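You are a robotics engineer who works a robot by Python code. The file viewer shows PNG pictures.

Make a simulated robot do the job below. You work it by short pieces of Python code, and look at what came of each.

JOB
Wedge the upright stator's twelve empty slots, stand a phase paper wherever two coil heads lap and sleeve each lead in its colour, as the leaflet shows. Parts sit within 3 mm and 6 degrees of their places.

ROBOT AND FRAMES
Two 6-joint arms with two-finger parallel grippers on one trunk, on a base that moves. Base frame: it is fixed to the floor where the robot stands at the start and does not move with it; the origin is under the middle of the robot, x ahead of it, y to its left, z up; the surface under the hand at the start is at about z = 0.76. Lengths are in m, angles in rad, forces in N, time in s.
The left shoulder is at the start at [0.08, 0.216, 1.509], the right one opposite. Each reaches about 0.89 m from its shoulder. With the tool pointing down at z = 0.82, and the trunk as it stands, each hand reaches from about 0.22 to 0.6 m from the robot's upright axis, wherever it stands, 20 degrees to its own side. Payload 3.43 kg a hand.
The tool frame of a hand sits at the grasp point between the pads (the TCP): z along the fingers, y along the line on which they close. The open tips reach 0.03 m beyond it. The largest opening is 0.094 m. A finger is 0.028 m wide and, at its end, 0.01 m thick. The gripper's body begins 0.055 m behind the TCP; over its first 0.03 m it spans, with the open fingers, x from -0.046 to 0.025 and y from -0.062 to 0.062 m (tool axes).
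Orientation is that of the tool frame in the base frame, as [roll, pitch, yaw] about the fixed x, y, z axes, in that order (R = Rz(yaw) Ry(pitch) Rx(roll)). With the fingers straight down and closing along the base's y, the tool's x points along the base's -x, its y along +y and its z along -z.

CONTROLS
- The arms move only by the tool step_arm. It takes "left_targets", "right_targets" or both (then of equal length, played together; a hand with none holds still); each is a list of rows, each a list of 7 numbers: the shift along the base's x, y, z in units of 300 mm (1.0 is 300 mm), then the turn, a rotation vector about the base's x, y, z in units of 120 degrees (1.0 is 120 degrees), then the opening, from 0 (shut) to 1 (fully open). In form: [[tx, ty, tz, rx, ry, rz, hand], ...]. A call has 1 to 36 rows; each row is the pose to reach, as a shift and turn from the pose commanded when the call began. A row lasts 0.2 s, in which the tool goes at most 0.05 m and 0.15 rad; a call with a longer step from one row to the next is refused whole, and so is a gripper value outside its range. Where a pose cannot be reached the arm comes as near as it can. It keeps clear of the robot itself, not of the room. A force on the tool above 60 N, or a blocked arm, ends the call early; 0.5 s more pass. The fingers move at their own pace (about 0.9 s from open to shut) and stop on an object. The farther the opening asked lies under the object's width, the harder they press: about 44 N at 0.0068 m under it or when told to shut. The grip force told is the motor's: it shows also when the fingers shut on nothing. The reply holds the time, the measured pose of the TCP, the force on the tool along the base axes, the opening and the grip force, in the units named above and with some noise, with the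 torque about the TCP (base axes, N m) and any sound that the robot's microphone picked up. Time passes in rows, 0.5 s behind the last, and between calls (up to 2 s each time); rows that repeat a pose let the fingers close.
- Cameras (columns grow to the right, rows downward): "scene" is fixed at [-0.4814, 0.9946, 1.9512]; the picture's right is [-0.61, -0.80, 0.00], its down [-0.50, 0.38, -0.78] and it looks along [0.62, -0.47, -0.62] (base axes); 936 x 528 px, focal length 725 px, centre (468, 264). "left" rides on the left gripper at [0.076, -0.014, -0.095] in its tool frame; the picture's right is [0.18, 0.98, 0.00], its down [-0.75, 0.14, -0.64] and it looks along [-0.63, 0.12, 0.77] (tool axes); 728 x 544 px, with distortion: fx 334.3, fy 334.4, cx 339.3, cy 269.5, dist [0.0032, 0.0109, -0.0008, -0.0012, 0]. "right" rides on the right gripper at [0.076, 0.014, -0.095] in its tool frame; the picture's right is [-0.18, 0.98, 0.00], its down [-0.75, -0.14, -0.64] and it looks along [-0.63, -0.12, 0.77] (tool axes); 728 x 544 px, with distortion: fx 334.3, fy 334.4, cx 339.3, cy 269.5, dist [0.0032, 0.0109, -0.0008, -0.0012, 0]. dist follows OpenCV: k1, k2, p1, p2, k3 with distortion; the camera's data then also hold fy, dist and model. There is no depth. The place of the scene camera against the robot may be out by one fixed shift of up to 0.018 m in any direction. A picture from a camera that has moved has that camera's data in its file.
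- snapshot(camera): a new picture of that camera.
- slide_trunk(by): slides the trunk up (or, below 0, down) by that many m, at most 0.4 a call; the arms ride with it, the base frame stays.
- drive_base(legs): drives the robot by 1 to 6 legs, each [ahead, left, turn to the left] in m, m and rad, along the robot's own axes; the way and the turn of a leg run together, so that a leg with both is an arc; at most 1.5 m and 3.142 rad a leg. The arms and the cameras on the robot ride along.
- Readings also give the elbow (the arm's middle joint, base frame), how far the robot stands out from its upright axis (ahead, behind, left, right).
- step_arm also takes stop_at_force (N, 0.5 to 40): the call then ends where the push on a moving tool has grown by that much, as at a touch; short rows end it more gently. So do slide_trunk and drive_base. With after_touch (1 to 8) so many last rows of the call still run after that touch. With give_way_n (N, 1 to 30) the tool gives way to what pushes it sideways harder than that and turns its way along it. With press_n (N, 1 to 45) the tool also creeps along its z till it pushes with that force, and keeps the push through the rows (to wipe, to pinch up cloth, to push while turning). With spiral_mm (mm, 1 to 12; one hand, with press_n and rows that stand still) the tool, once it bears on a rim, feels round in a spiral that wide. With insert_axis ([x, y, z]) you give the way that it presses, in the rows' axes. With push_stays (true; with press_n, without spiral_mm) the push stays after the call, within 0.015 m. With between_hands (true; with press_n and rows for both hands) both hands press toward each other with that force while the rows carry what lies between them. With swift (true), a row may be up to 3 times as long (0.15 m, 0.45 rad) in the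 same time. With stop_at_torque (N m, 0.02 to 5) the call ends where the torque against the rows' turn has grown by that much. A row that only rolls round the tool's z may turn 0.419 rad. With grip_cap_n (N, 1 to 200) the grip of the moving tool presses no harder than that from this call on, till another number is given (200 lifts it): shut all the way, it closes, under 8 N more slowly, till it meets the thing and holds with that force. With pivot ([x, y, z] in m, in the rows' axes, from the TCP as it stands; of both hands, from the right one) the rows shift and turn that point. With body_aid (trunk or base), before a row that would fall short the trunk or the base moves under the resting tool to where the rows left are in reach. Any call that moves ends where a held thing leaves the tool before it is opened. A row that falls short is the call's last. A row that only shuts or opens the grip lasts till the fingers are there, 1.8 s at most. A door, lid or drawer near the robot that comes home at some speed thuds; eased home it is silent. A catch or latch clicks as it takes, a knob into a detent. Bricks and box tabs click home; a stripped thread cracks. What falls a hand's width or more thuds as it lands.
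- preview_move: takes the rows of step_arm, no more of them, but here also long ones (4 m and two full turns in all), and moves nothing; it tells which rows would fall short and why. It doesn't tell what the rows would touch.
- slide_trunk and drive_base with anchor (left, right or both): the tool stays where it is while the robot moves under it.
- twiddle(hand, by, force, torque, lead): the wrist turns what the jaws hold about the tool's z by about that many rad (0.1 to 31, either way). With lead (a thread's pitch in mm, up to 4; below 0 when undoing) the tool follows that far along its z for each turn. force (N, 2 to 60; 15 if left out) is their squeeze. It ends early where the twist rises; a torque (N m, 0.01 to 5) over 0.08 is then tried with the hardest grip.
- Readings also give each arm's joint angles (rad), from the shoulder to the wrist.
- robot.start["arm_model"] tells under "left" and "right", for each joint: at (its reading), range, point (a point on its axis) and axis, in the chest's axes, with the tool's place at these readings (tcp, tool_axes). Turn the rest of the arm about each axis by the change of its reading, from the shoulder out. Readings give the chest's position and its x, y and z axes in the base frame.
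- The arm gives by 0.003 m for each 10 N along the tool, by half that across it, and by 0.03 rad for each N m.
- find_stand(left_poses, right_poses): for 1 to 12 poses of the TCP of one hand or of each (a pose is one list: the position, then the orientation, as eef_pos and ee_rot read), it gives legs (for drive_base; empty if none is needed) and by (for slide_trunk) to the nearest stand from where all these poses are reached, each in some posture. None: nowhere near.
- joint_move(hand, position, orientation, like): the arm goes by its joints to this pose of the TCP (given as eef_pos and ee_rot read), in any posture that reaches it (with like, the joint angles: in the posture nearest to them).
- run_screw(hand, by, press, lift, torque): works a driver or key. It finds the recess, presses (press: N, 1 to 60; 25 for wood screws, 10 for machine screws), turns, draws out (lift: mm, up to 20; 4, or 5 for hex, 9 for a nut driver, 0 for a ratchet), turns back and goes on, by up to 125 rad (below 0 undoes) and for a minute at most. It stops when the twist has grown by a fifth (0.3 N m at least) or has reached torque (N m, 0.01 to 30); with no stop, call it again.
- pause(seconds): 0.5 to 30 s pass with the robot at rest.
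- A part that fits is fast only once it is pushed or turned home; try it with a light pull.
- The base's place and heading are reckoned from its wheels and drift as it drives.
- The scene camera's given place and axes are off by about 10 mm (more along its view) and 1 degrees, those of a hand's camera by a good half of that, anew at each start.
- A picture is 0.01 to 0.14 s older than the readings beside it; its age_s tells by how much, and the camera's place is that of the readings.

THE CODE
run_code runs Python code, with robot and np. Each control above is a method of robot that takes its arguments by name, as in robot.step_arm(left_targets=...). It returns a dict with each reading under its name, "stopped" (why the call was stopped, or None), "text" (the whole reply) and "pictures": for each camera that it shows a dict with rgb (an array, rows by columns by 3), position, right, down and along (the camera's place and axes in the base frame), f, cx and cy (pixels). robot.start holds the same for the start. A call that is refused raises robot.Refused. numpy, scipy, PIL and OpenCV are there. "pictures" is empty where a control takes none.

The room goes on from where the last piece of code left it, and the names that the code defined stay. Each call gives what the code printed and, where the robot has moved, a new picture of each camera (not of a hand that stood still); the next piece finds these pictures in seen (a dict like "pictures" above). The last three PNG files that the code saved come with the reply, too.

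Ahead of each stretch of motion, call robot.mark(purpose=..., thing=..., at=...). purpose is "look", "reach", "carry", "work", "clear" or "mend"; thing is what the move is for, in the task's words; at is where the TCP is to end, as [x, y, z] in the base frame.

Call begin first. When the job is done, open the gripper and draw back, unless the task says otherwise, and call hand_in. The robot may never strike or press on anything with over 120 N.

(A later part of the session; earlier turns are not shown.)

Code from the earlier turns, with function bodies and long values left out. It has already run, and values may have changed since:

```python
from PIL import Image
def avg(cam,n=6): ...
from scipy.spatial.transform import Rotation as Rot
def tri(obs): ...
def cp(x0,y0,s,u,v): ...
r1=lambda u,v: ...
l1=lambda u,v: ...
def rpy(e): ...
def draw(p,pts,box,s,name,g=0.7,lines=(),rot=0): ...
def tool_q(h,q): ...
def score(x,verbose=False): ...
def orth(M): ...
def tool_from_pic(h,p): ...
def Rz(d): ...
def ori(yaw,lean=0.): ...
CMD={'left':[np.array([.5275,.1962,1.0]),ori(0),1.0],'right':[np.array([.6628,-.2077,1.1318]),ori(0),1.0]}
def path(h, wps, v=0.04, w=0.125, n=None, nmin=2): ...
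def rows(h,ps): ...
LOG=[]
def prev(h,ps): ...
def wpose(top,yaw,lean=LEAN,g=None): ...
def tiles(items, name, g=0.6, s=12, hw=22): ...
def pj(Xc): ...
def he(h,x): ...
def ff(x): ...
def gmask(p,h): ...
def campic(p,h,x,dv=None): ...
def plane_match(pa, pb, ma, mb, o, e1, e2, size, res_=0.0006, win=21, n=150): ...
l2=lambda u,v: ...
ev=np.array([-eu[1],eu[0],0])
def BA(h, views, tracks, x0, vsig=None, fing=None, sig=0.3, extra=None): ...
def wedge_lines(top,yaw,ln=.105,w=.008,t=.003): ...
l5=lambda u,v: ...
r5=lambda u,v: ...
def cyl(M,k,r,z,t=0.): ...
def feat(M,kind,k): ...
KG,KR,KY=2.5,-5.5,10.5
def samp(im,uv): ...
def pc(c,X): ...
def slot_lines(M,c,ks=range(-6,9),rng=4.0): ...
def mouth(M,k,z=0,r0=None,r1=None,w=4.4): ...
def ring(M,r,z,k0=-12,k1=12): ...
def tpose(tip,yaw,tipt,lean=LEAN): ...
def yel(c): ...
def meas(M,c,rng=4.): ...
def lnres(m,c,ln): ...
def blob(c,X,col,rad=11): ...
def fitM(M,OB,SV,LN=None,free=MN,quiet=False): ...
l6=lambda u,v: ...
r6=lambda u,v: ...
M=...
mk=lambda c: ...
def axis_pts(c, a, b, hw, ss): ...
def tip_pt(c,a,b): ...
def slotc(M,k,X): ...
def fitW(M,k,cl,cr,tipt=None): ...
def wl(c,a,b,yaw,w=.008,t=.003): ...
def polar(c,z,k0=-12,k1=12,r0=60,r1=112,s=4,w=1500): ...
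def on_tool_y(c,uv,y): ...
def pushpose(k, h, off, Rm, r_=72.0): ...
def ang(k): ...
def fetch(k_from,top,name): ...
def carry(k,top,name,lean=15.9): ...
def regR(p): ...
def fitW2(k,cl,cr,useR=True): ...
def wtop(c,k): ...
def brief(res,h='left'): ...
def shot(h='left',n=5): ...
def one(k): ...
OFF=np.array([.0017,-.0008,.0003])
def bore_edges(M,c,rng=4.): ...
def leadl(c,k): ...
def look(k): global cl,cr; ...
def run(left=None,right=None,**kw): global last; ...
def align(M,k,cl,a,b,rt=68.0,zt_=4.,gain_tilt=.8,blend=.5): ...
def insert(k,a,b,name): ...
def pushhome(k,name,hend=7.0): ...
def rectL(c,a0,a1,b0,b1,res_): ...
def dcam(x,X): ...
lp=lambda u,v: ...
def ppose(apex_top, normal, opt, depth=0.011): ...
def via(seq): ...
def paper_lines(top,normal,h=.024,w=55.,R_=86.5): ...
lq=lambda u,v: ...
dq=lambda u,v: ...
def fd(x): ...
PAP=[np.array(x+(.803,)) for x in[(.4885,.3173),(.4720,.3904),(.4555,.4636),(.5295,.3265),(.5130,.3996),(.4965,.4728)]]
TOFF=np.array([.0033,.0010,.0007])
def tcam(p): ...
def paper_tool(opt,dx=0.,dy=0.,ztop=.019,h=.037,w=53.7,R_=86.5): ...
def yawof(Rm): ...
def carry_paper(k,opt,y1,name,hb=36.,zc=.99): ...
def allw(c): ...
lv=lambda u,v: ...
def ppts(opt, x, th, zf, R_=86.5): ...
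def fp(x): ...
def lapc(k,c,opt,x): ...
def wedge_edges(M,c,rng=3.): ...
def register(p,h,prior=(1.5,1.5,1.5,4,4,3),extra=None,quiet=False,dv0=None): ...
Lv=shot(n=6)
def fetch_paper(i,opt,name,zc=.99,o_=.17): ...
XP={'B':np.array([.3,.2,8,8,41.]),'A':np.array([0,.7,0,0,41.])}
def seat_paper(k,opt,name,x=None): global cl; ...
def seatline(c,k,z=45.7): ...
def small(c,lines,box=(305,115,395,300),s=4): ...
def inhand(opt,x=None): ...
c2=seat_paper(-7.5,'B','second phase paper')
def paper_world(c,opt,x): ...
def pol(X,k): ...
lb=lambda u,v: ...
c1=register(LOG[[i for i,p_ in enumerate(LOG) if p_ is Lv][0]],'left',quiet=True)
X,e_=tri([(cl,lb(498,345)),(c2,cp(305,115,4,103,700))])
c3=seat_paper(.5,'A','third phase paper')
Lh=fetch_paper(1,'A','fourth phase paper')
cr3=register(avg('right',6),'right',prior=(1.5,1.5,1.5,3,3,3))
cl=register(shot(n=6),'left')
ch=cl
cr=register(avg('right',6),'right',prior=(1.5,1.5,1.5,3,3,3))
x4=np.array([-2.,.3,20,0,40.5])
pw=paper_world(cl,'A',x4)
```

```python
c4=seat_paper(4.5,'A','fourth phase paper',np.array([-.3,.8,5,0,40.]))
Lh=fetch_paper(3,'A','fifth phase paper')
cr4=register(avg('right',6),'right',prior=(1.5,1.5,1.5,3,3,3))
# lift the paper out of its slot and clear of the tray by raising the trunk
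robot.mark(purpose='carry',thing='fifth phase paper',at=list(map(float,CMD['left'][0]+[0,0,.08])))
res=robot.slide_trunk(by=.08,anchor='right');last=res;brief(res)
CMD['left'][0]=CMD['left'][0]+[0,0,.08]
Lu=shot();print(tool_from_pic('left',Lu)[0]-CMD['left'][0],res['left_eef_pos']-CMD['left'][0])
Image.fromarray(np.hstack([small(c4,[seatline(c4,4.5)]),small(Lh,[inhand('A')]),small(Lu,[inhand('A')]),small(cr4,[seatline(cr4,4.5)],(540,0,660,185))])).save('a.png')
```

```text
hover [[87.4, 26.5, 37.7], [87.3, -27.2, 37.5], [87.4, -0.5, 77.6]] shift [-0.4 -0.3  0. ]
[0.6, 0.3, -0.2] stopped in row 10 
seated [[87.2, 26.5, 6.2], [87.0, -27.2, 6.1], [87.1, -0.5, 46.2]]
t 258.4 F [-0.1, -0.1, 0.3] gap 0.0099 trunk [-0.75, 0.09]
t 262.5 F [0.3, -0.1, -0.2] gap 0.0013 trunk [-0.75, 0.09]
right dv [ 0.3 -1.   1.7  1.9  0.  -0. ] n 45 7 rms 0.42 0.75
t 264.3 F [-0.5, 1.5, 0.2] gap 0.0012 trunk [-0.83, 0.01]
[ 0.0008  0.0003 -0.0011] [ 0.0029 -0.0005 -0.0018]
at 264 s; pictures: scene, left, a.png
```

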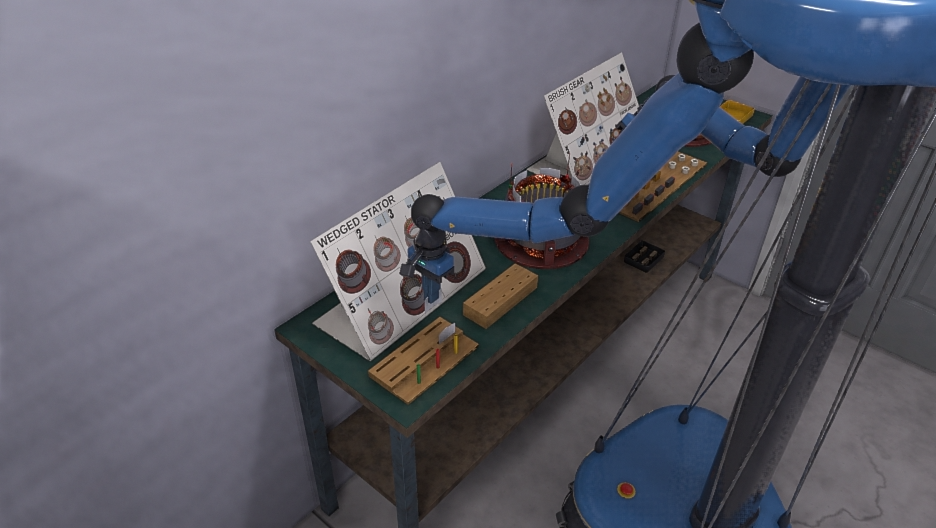

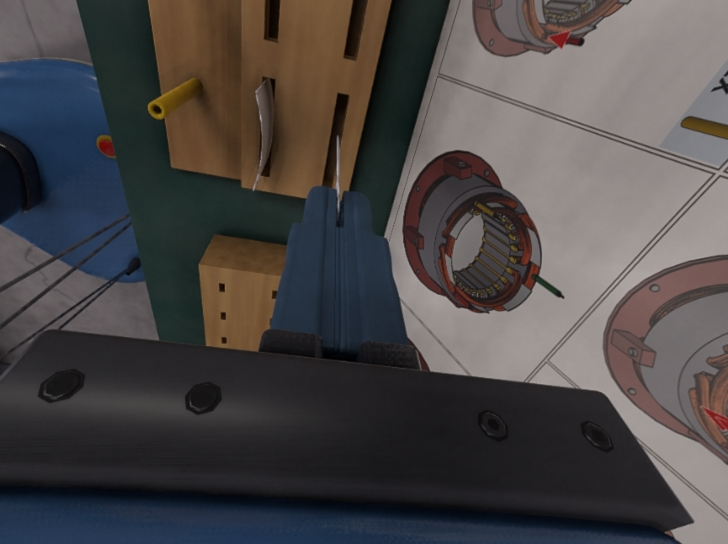

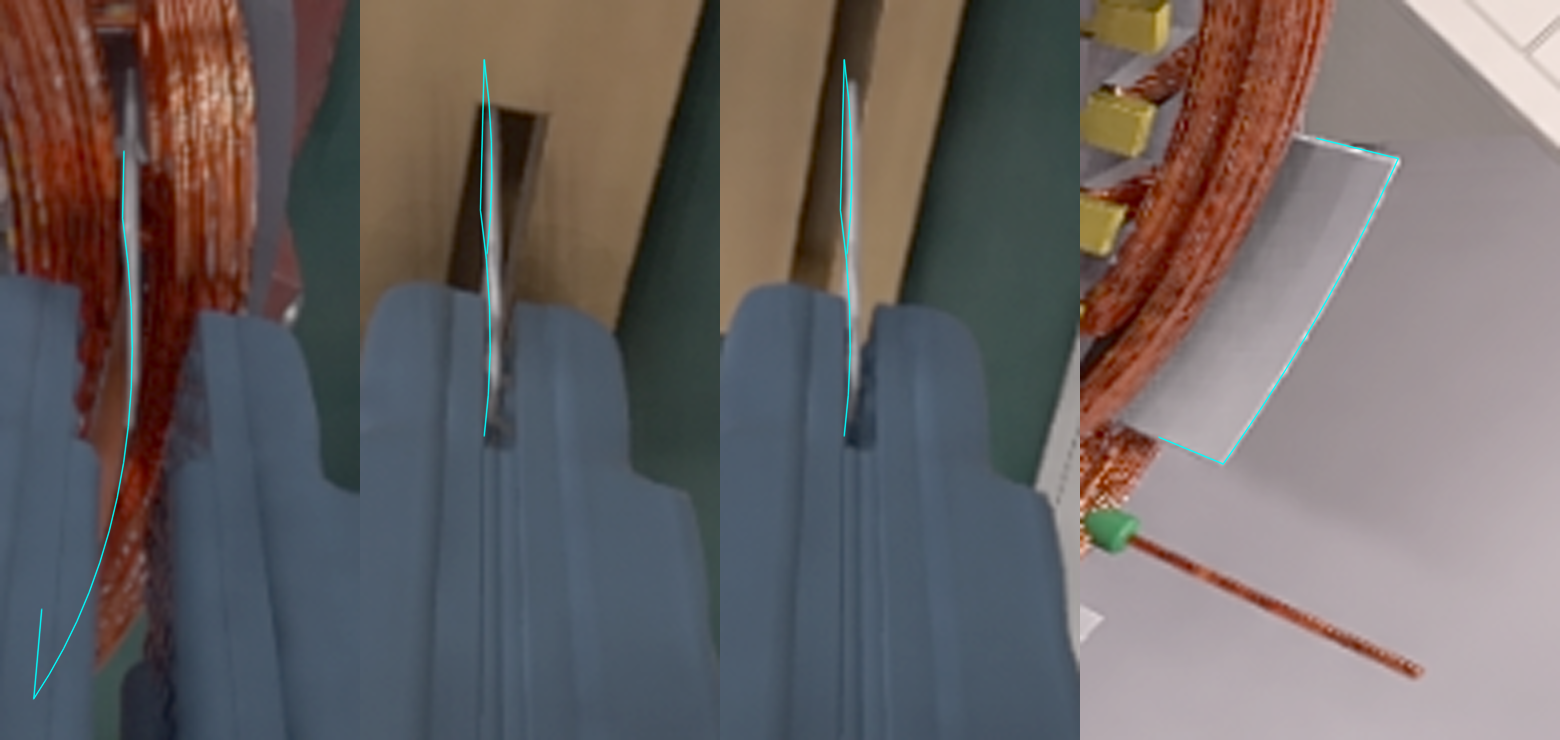

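```python
def carry_paper2(k,opt,y1,name,wps,hb=40):
    p0,R0,_=CMD['left'];y0=yawof(R0)
    hv=ppose(cyl(M,k,86.5,hb+37)-OFF,ang(k),opt);assert np.abs(hv[1]-ori(y1)).max()<1e-3
    wp=[(np.array(p),ori(y0+(y1-y0)*f),0.) for p,f in wps]+[(hv[0]+[0,0,.008],hv[1],0.),(*hv,0.)]
    ps=path('left',wp,v=.038)+[(*hv,0.)];assert len(ps)<=36
    tx=robot.preview_move(left_targets=rows('left',ps))['text'];assert tx.startswith('every'),tx
    robot.mark(purpose='carry',thing=name,at=list(map(float,hv[0])))
    res=run(left=ps);brief(res);assert not res['stopped']
carry_paper2(8.5,'A',ang(8.5)-90,'fifth phase paper',[([.575,.15,.97],.5),([.595,.0,.997],.92)])
cl=register(shot(n=6),'left');ch=cl
c5_=seat_paper(8.5,'A','fifth phase paper',np.array([-1.5,.8,10,0,40.]))
Image.fromarray(np.hstack([small(ch,[inhand('A')]),small(c5_,[seatline(c5_,8.5)]),small(c5_,[seatline(c5_,4.5),seatline(c5_,.5)],(0,160,200,345))])).save('a.png')
```

```text
t 268.8 F [-0.4, 0.0, -0.7] gap 0.0012 trunk [-0.83, 0.01]
left dv [ 0.4  0.7  0.4  4.   1.9 -2.7] n 72 18 rms 0.36 0.86
hover [[87.1, 23.9, 35.4], [88.3, -29.8, 35.5], [87.6, -2.9, 75.5]] shift [-1.4 -2.2  0. ]
[0.1, 0.5, 1.2] stopped in row 10 
seated [[87.3, 27.2, 5.9], [86.6, -26.5, 6.0], [86.8, 0.4, 45.9]]
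t 272.4 F [0.2, -0.8, 0.0] gap 0.0101 trunk [-0.83, 0.01]
at 272 s; pictures: scene, left, a.png
```

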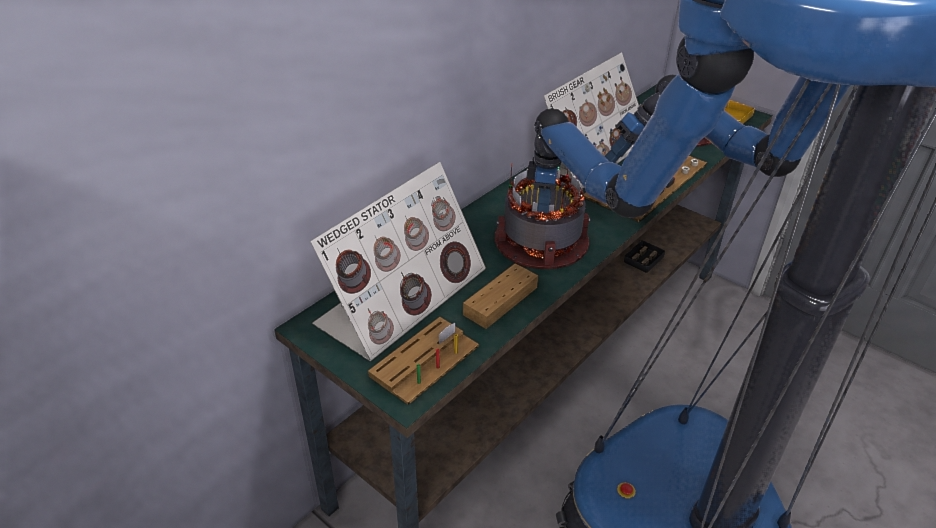

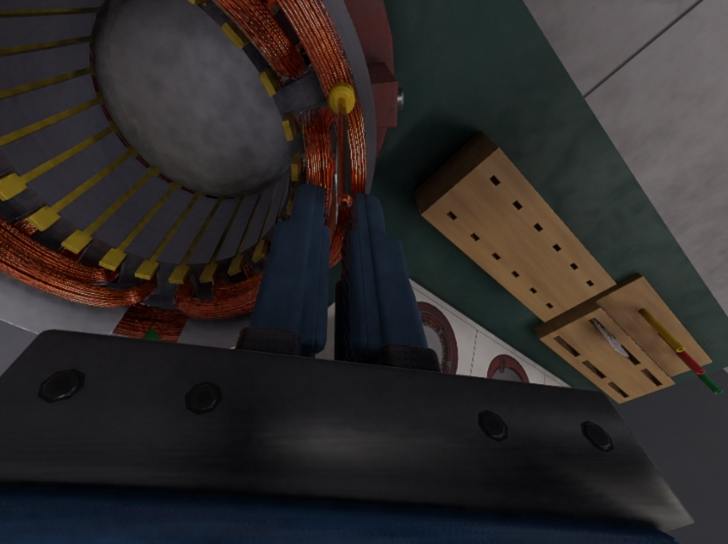

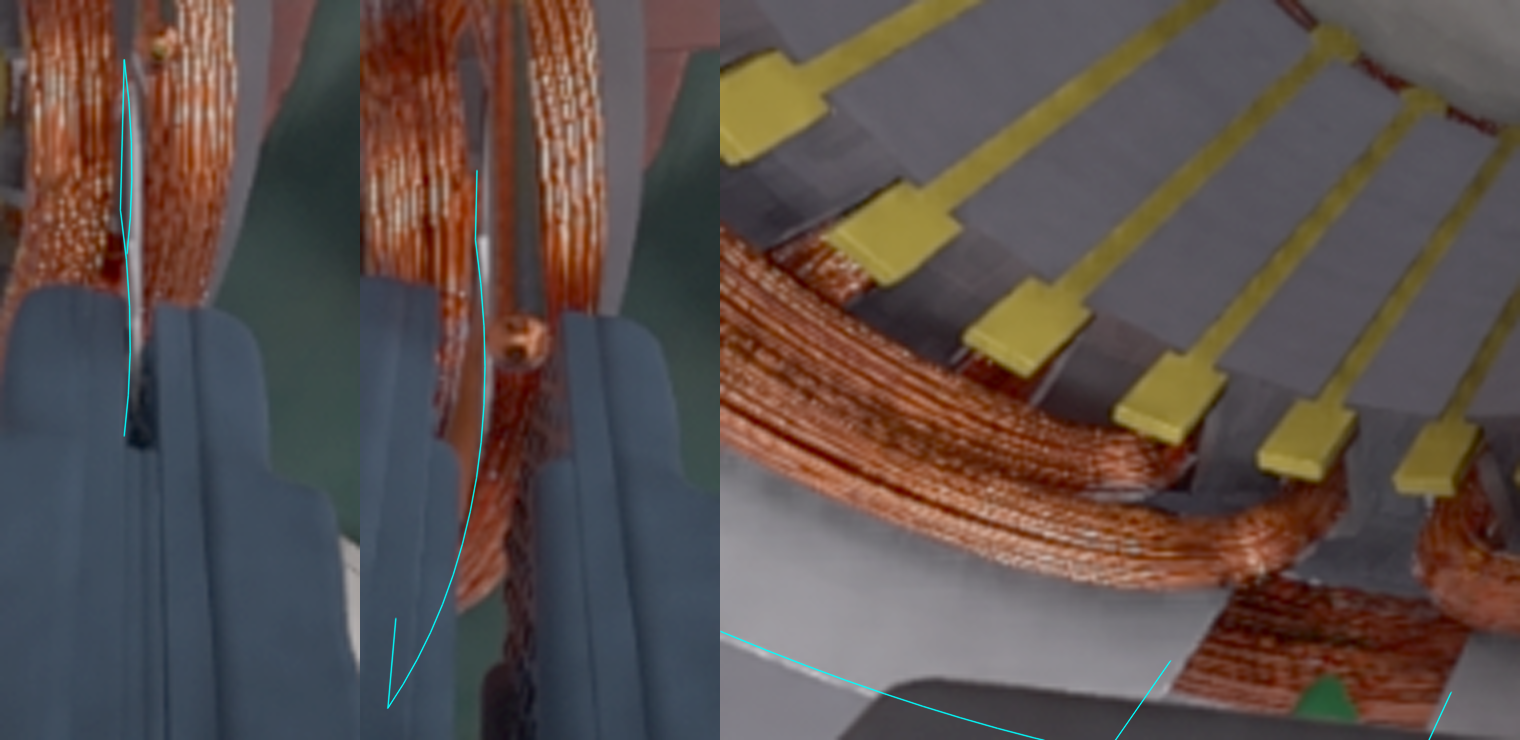

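```python
def fetch_paper2(i,opt,name,wps,o_=.17):
    p0,R0,oo=CMD['left'];y0=yawof(R0);y1=12.7+(90 if opt=='B' else -90);ym=lambda f:ori(y0+(y1-y0)*f)
    g=ppose(PAP[i]-TOFF,12.7,opt);e_=np.array(wps[-1][0])-g[0];e_[2]=0
    wp=[(p0+[0,0,.022],R0,oo)]+[(np.array(p),ym(f),o_) for p,f in wps]+[(g[0]+e_*.12+[0,0,.07],ym(.98),o_),(g[0]+[0,0,.028],g[1],o_),(*g,o_)]
    ps=path('left',wp,v=.04)+[(*g,o_),(*g,0.)];assert len(ps)<=36
    tx=robot.preview_move(left_targets=rows('left',ps))['text'];assert tx.startswith('every'),tx
    robot.mark(purpose='reach',thing=name,at=list(map(float,g[0])))
    res=run(left=ps);brief(res);assert not res['stopped'] and .0006<res['left_finger_gap']<.002
    return shot()
TOFF=np.array([.0022,.0005,-.0003])
Lh=fetch_paper2(0,'B','sixth phase paper',[([.585,.0,.985],.15),([.54,.16,.95],.6)])
p0=CMD['left'][0]
carry_paper2(12.5,'B',ang(12.5)+90-360,'sixth phase paper',[(p0+[0,0,.03],0),(p0+[.008,-.02,.075],.03),([.56,.15,.965],.4),([.62,-.02,1.002],.75),([.615,-.125,1.002],.98)])
cl=register(shot(n=6),'left');ch=cl
Image.fromarray(np.hstack([small(Lh,[inhand('B')]),small(ch,[inhand('B')])])).save('a.png')
print(lapc(12.5,cl,'B',XP['B']).round(1))
```

```text
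t 276.3 F [0.3, -0.4, 0.2] gap 0.0012 trunk [-0.83, 0.01]
Traceback (most recent call last):
  File "code66", line 14, in <module>
    carry_paper2(12.5,'B',ang(12.5)+90-360,'sixth phase paper',[(p0+[0,0,.03],0),(p0+[.008,-.02,.075],.03),([.56,.15,.965],.4),([.62,-.02,1.002],.75),([.615,-.125,1.002],.98)])
    ~~~~~~~~~~~~^^^^^^^^^^^^^^^^^^^^^^^^^^^^^^^^^^^^^^^^^^^^^^^^^^^^^^^^^^^^^^^^^^^^^^^^^^^^^^^^^^^^^^^^^^^^^^^^^^^^^^^^^^^^^^^^^^^^^^^^^^^^^^^^^^^^^^^^^^^^^^^^^^^^^^^^^^^^^^^^
  File "code65", line 7, in carry_paper2
    tx=robot.preview_move(left_targets=rows('left',ps))['text'];assert tx.startswith('every'),tx
                                                                       ~~~~~~~~~~~~~^^^^^^^^^
AssertionError: left hand would fall short: row 29, 30 (row 29: joint 6 at its end (1 is at the shoulder); short by 0.004 m and 2.304 rad; another posture of the arm reaches the last pose; with body_aid the robot looks for a place from which the rows are in reach)
at 276 s; pictures: scene, left
```

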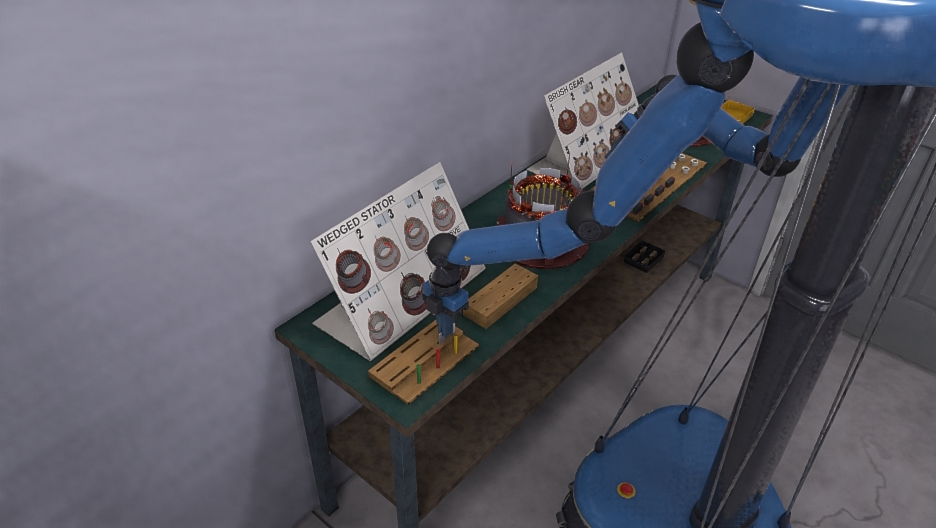

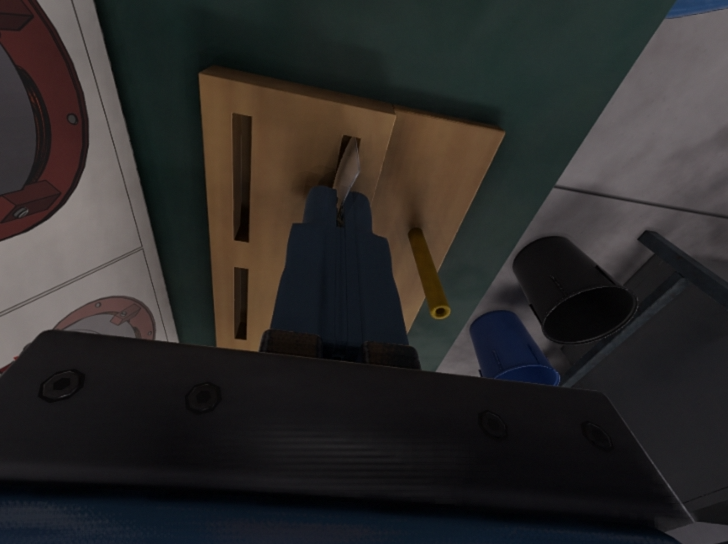

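```python
def rows(h,ps):
    p0,R0,_=CMD[h];out=[];pv=np.zeros(3)
    for p,Rm,o in ps:
        rv=Rot.from_matrix(Rm@R0.T).as_rotvec();n=np.linalg.norm(rv)
        if n>1e-6:
            alt=rv*(1-2*np.pi/n)
            if np.linalg.norm(alt-pv)<np.linalg.norm(rv-pv): rv=alt
        pv=rv;out.append([*map(float,(p-p0)/.3),*map(float,rv/np.radians(120)),float(o)])
    return out
carry_paper2(12.5,'B',ang(12.5)+90-360,'sixth phase paper',[(p0+[0,0,.03],0),(p0+[.008,-.02,.075],.03),([.56,.15,.965],.4),([.62,-.02,1.002],.75),([.615,-.125,1.002],.98)])
cl=register(shot(n=6),'left');ch=cl
Image.fromarray(np.hstack([small(Lh,[inhand('B')]),small(ch,[inhand('B')])])).save('a.png')
print(lapc(12.5,cl,'B',XP['B']).round(1))
```

```text
t 282.9 F [0.0, 0.0, -0.5] gap 0.0012 trunk [-0.83, 0.01]
left dv [ 0.1  1.1 -1.   0.1 -1.1 -1.1] n 66 28 rms 0.55 1.26
[[ 87.6 -29.   37. ]
 [ 87.2  -2.2  37.1]
 [ 86.7  24.7  37.1]
 [ 86.8  -2.2  78.1]]
at 283 s; pictures: scene, left, a.png
```

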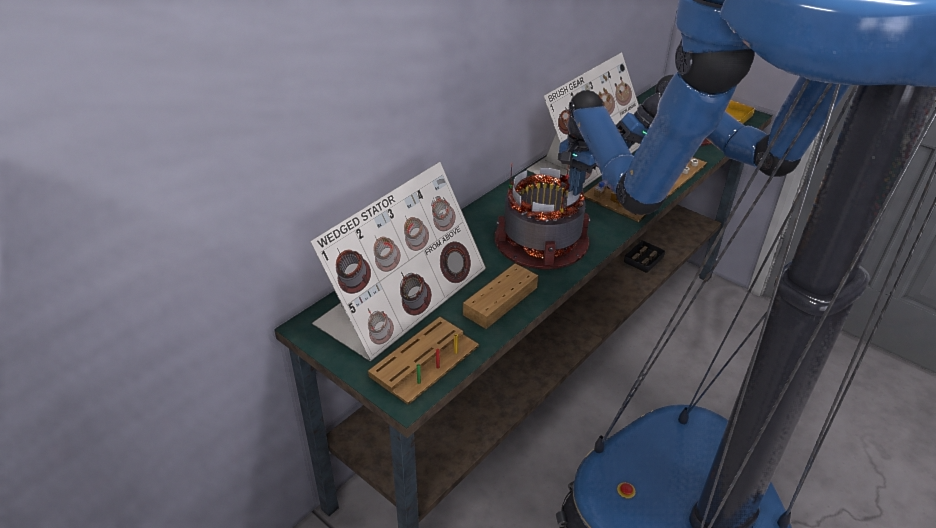

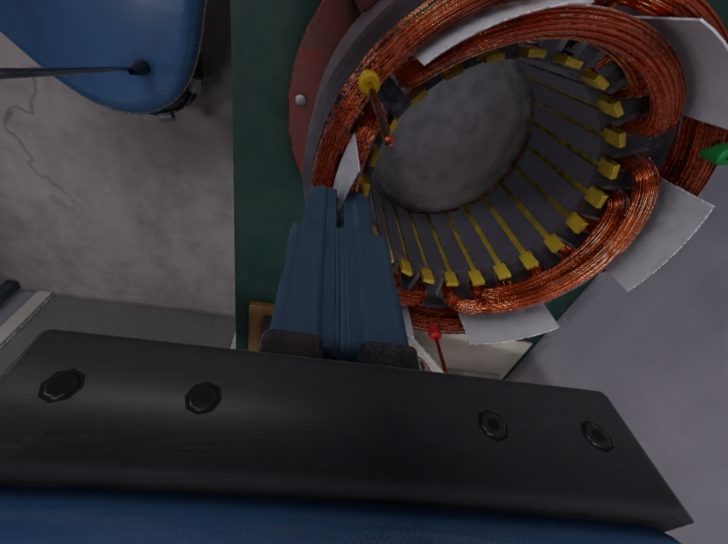

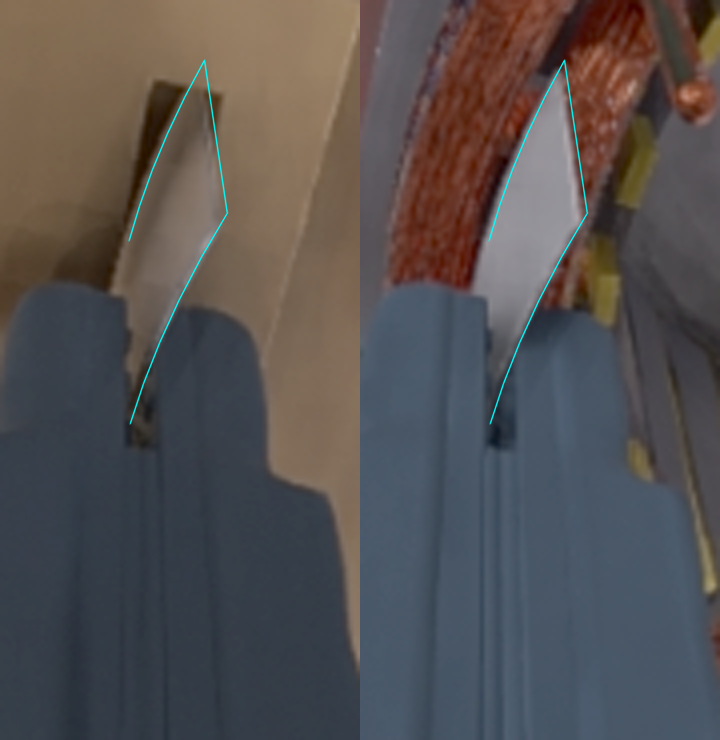

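```python
c6=seat_paper(12.5,'B','sixth phase paper',np.array([1.6,0,0,8,40.]))
def seatl(c,k,z=48.3,ha=26.9/86.8/np.radians(15)): return pc(c,cyl(M,k+ha*np.r_[1,np.linspace(1,-1,15),-1],87,np.r_[25,np.ones(15)*z,25]))
KS=[-7.5,-3.5,.5,4.5,8.5,12.5]
its=[]
for c,k,s_ in[(ch,-3.5,-1),(ch,-3.5,1),(ch,.5,-1),(ch,.5,1),(ch,4.5,-1),(ch,8.5,1),(c6,12.5,-1),(c6,12.5,1),(ch,8.5,-1)]:
    its.append((c,np.clip(pc(c,cyl(M,k+s_*1.184,87,46)),0,720),[seatl(c,k)]))
tiles(its,'a.png',.6,8,24)
```

```text
hover [[88.0, -29.2, 38.0], [86.7, 24.5, 38.1], [87.0, -2.4, 78.1]] shift [ 0.6 -2.   0. ]
[0.2, -0.2, 0.1] stopped in row 9 (
seated [[86.2, -27.6, 8.5], [85.8, 26.1, 8.5], [85.5, -0.7, 48.6]]
Traceback (most recent call last):
  File "code68", line 2, in <module>
    c6=seat_paper(12.5,'B','sixth phase paper',np.array([1.6,0,0,8,40.]))
  File "code58", line 24, in seat_paper
    assert q[3,2]<47.3
           ^^^^^^^^^^^
AssertionError
at 285 s; pictures: scene, left
```

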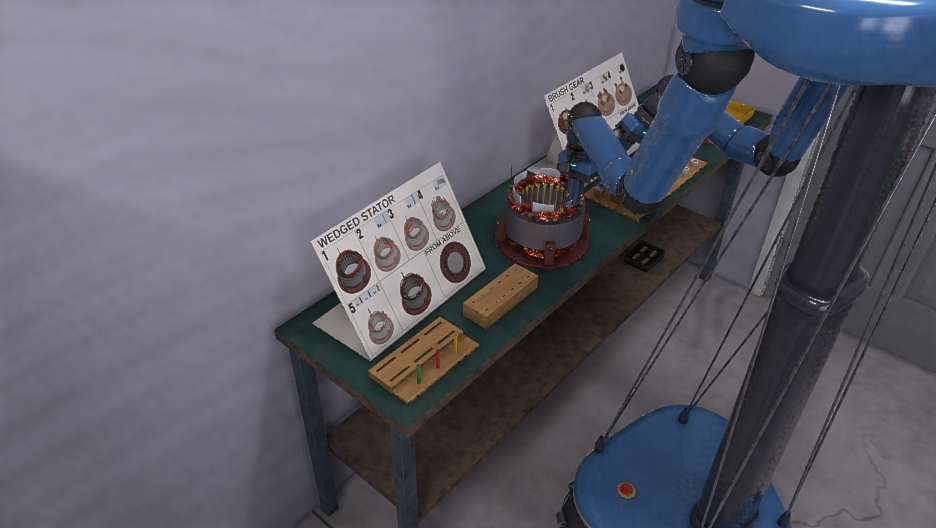

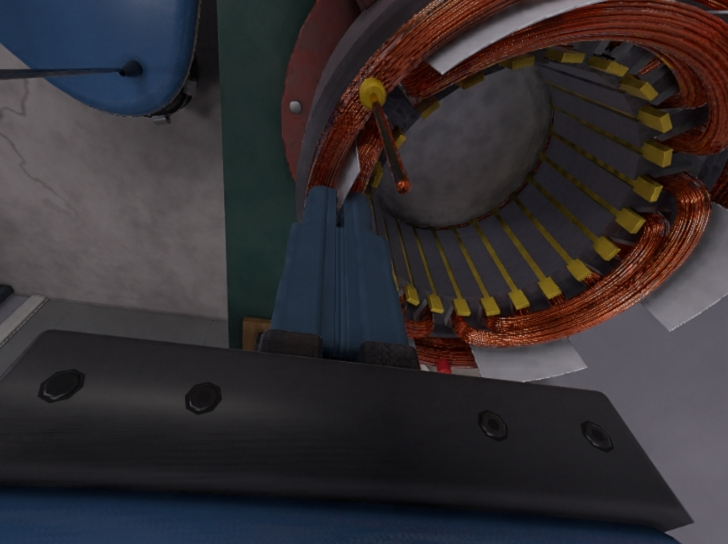

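```python
p,Rm,_=CMD['left']
robot.mark(purpose='clear',thing='sixth phase paper',at=list(map(float,p)))
res=run(left=[(p,Rm,.1)]);brief(res)
c6=register(shot(n=6),'left')
def seatl(c,k,z=48.3,ha=26.9/86.8/np.radians(15)): return pc(c,cyl(M,k+ha*np.r_[1,np.linspace(1,-1,15),-1],87,np.r_[25,np.ones(15)*z,25]))
its=[]
for c,k,s_ in[(ch,-3.5,-1),(ch,-3.5,1),(ch,.5,-1),(ch,.5,1),(ch,4.5,1),(ch,8.5,1),(c6,12.5,-1),(c6,12.5,1),(c6,8.5,1)]:
    its.append((c,np.clip(pc(c,cyl(M,k+s_*1.184,87,46)),0,720),[seatl(c,k)]))
tiles(its,'a.png',.6,8,22)
```

```text
t 286.1 F [0.1, 0.7, -0.4] gap 0.0101 trunk [-0.83, 0.01]
left dv [ 0.6  0.1  0.4 -0.7 -0.6 -1. ] n 72 29 rms 0.52 1.32
at 286 s; pictures: scene, left, a.png
```

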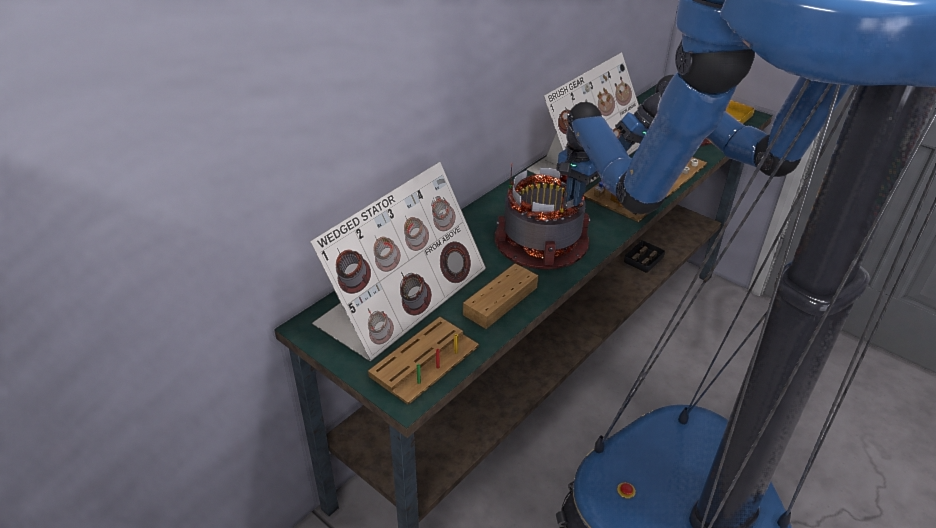

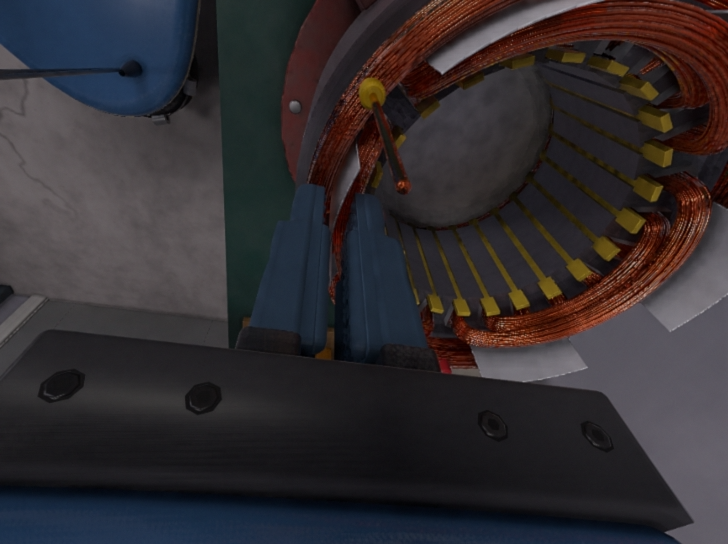

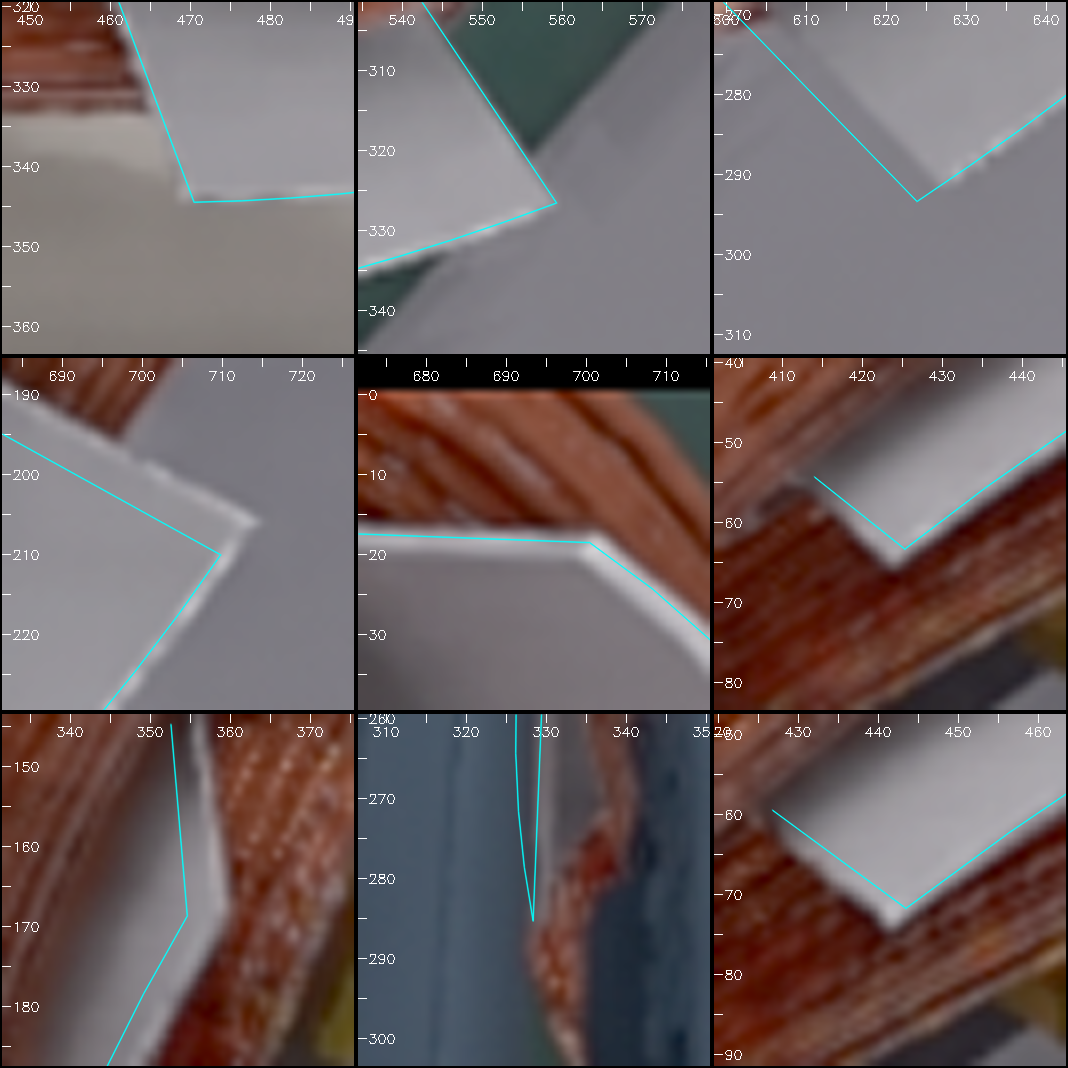

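```python
SL={'red':np.array([.4271,.3806,.8218]),'green':np.array([.4143,.4393,.8217]),'yellow':np.array([.4398,.322,.8215])}
GS=np.array([-.004,0,.008]);TOFF=np.array([.0022,.0005,0.])
def reach_sleeve(col,wps,o_=.22):
    p0,R0,oo=CMD['left'];g=wpose(SL[col]-TOFF,12.7,15,GS);e_=np.array(wps[-1][0])-g[0];e_[2]=0
    wp=list(wps)+[(g[0]+e_*.12+[0,0,.08],g[1],o_),(g[0]+[0,0,.04],g[1],o_),(*g,o_)]
    ps=path('left',wp,v=.04)+[(*g,o_)];assert len(ps)<=36
    tx=robot.preview_move(left_targets=rows('left',ps))['text'];assert tx.startswith('every'),tx
    robot.mark(purpose='reach',thing=col+' sleeve',at=list(map(float,g[0])))
    res=run(left=ps);brief(res);assert not res['stopped']
    return shot(n=8)
p0,R0,_=CMD['left']
Ls=reach_sleeve('red',[(p0+[0,0,.022],R0,.1),(np.array([p0[0]-.018,p0[1],1.025]),ori(-72,2),.22),(np.array([.52,-.04,1.025]),ori(-45,8),.22),(np.array([.475,.17,.975]),ori(-5,14),.22)])
def tube(top,d,ln=.055,r_=.004,c=None):
    # two end circles
    d=np.array(d)/np.linalg.norm(d);e1=np.cross(d,[0,1,0]);e1/=np.linalg.norm(e1);e2=np.cross(d,e1);th=np.linspace(0,2*np.pi,25)[:,None]
    ci=r_*(np.cos(th)*e1+np.sin(th)*e2);return [top+ci,top+d*ln+ci]
DS=np.array([np.sin(np.radians(15)),0,np.cos(np.radians(15))])
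tc=tcam(Ls);Image.fromarray(small(tc,[pc(tc,x) for x in tube(GS,DS)],(295,120,385,280),7)).save('a.png')
```

```text
t 290.6 F [0.6, 0.4, -0.1] gap 0.021 trunk [-0.83, 0.01]
at 291 s; pictures: scene, left, a.png
```

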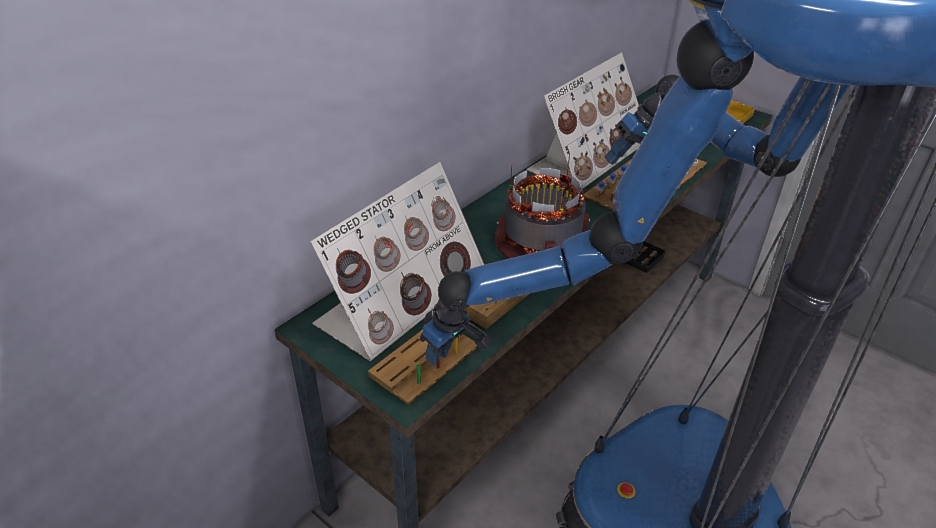

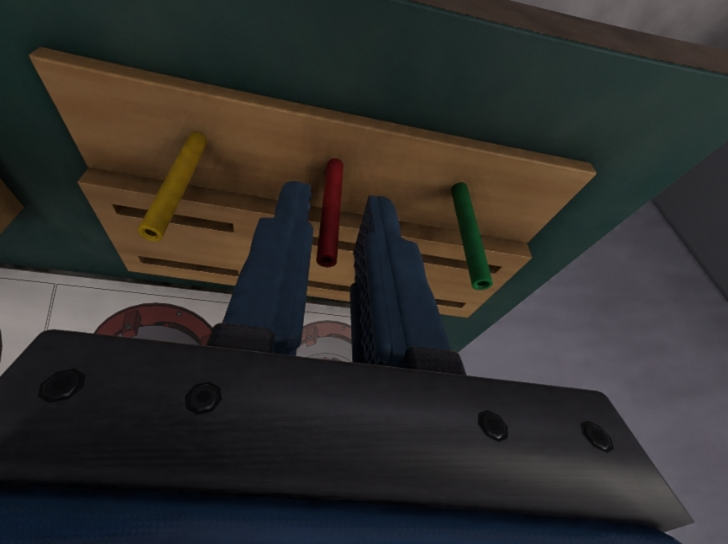

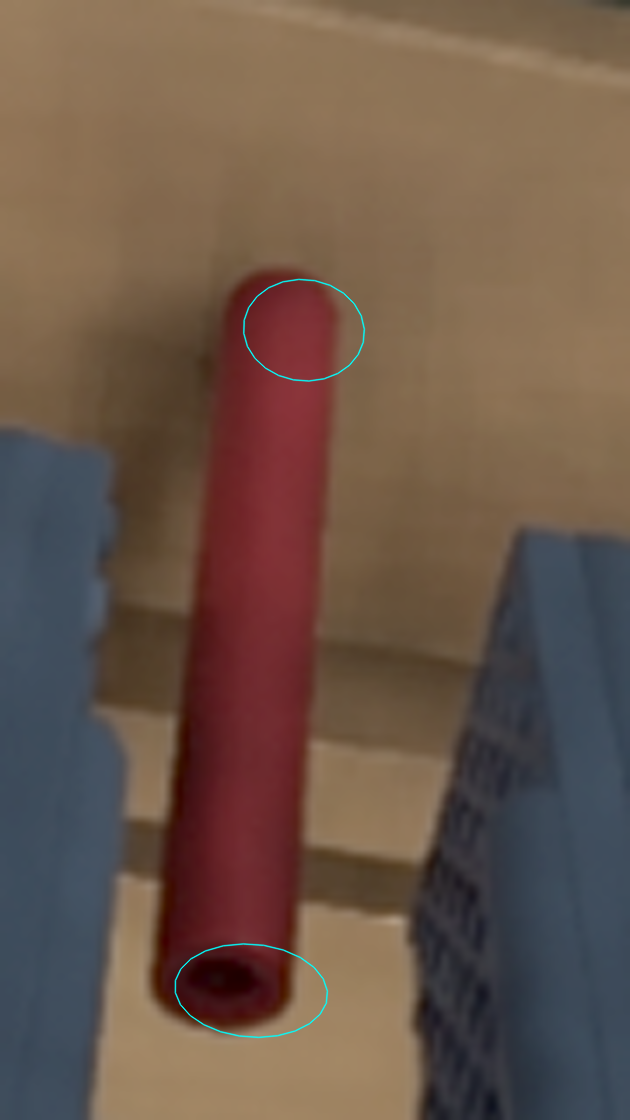

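```python
p,Rm,_=CMD['left'];p=p-ev*.0014;TOFF=TOFF+ev*.0014
res=run(left=[(p,Rm,.22),(p,Rm,0.)]);brief(res);assert .004<res['left_finger_gap']<.008
Ls2=shot(n=6)
SB=GS+np.array([.0005,0,0])+DS*.055      # sleeve's lower end in the tool frame
def carry_sleeve(col,k,yaw,wps,hov=7.):
    p0,R0,_=CMD['left'];hv=tpose(cyl(M,k,M['Rl'],M['hl']+hov)-OFF,yaw,SB,15)
    wp=[(p0+[0,0,.058],R0,0.)]+[(np.array(p),ori(12.7+(yaw-12.7)*f,15),0.) for p,f in wps]+[(hv[0]+[0,0,.008],hv[1],0.),(*hv,0.)]
    ps=path('left',wp,v=.038)+[(*hv,0.)];assert len(ps)<=36
    tx=robot.preview_move(left_targets=rows('left',ps))['text'];assert tx.startswith('every'),tx
    robot.mark(purpose='carry',thing=col+' sleeve',at=list(map(float,hv[0])))
    res=run(left=ps);brief(res);assert not res['stopped'] and res['left_finger_gap']>.004
carry_sleeve('red',KR,-30,[([.44,.35,.93],0),([.53,.16,1.02],.25),([.61,-.03,1.07],.7)])
cl=register(shot(n=10),'left');cr=register(avg('right',10),'right',prior=(1.5,1.5,1.5,3,3,3))
t,Rt=cl['tool'];print((t-CMD['left'][0])*1000,slotc(M,KR,t+Rt@SB))
tb=lambda c:[pc(c,x) for x in tube(t+Rt@(SB-DS*.055),Rt@DS,r_=.0036)]
Image.fromarray(np.hstack([small(Ls2,[],(305,110,385,230),8),small(cl,[leadl(cl,KR)]+tb(cl)[1:],(300,90,380,210),8)])).save('a.png')
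Image.fromarray(small(cr,[leadl(cr,KR)]+tb(cr)[1:],(440,195,560,295),9)).save('b.png')
```

```text
t 291.4 F [0.0, 0.2, 0.6] gap 0.0061 trunk [-0.83, 0.01]
t 296.3 F [0.0, -0.5, 0.1] gap 0.0061 trunk [-0.83, 0.01]
left dv [ 0.2  1.   0.7  1.1  0.6 -2. ] n 44 10 rms 0.33 1.19
right dv [ 0.5 -0.4  1.8  1.1 -0.8 -0.1] n 44 7 rms 0.28 0.51
[-0.152   0.4397  1.0359] [ 92.2668  -1.6559 111.0104]
at 296 s; pictures: scene, left, a.png, b.png
```

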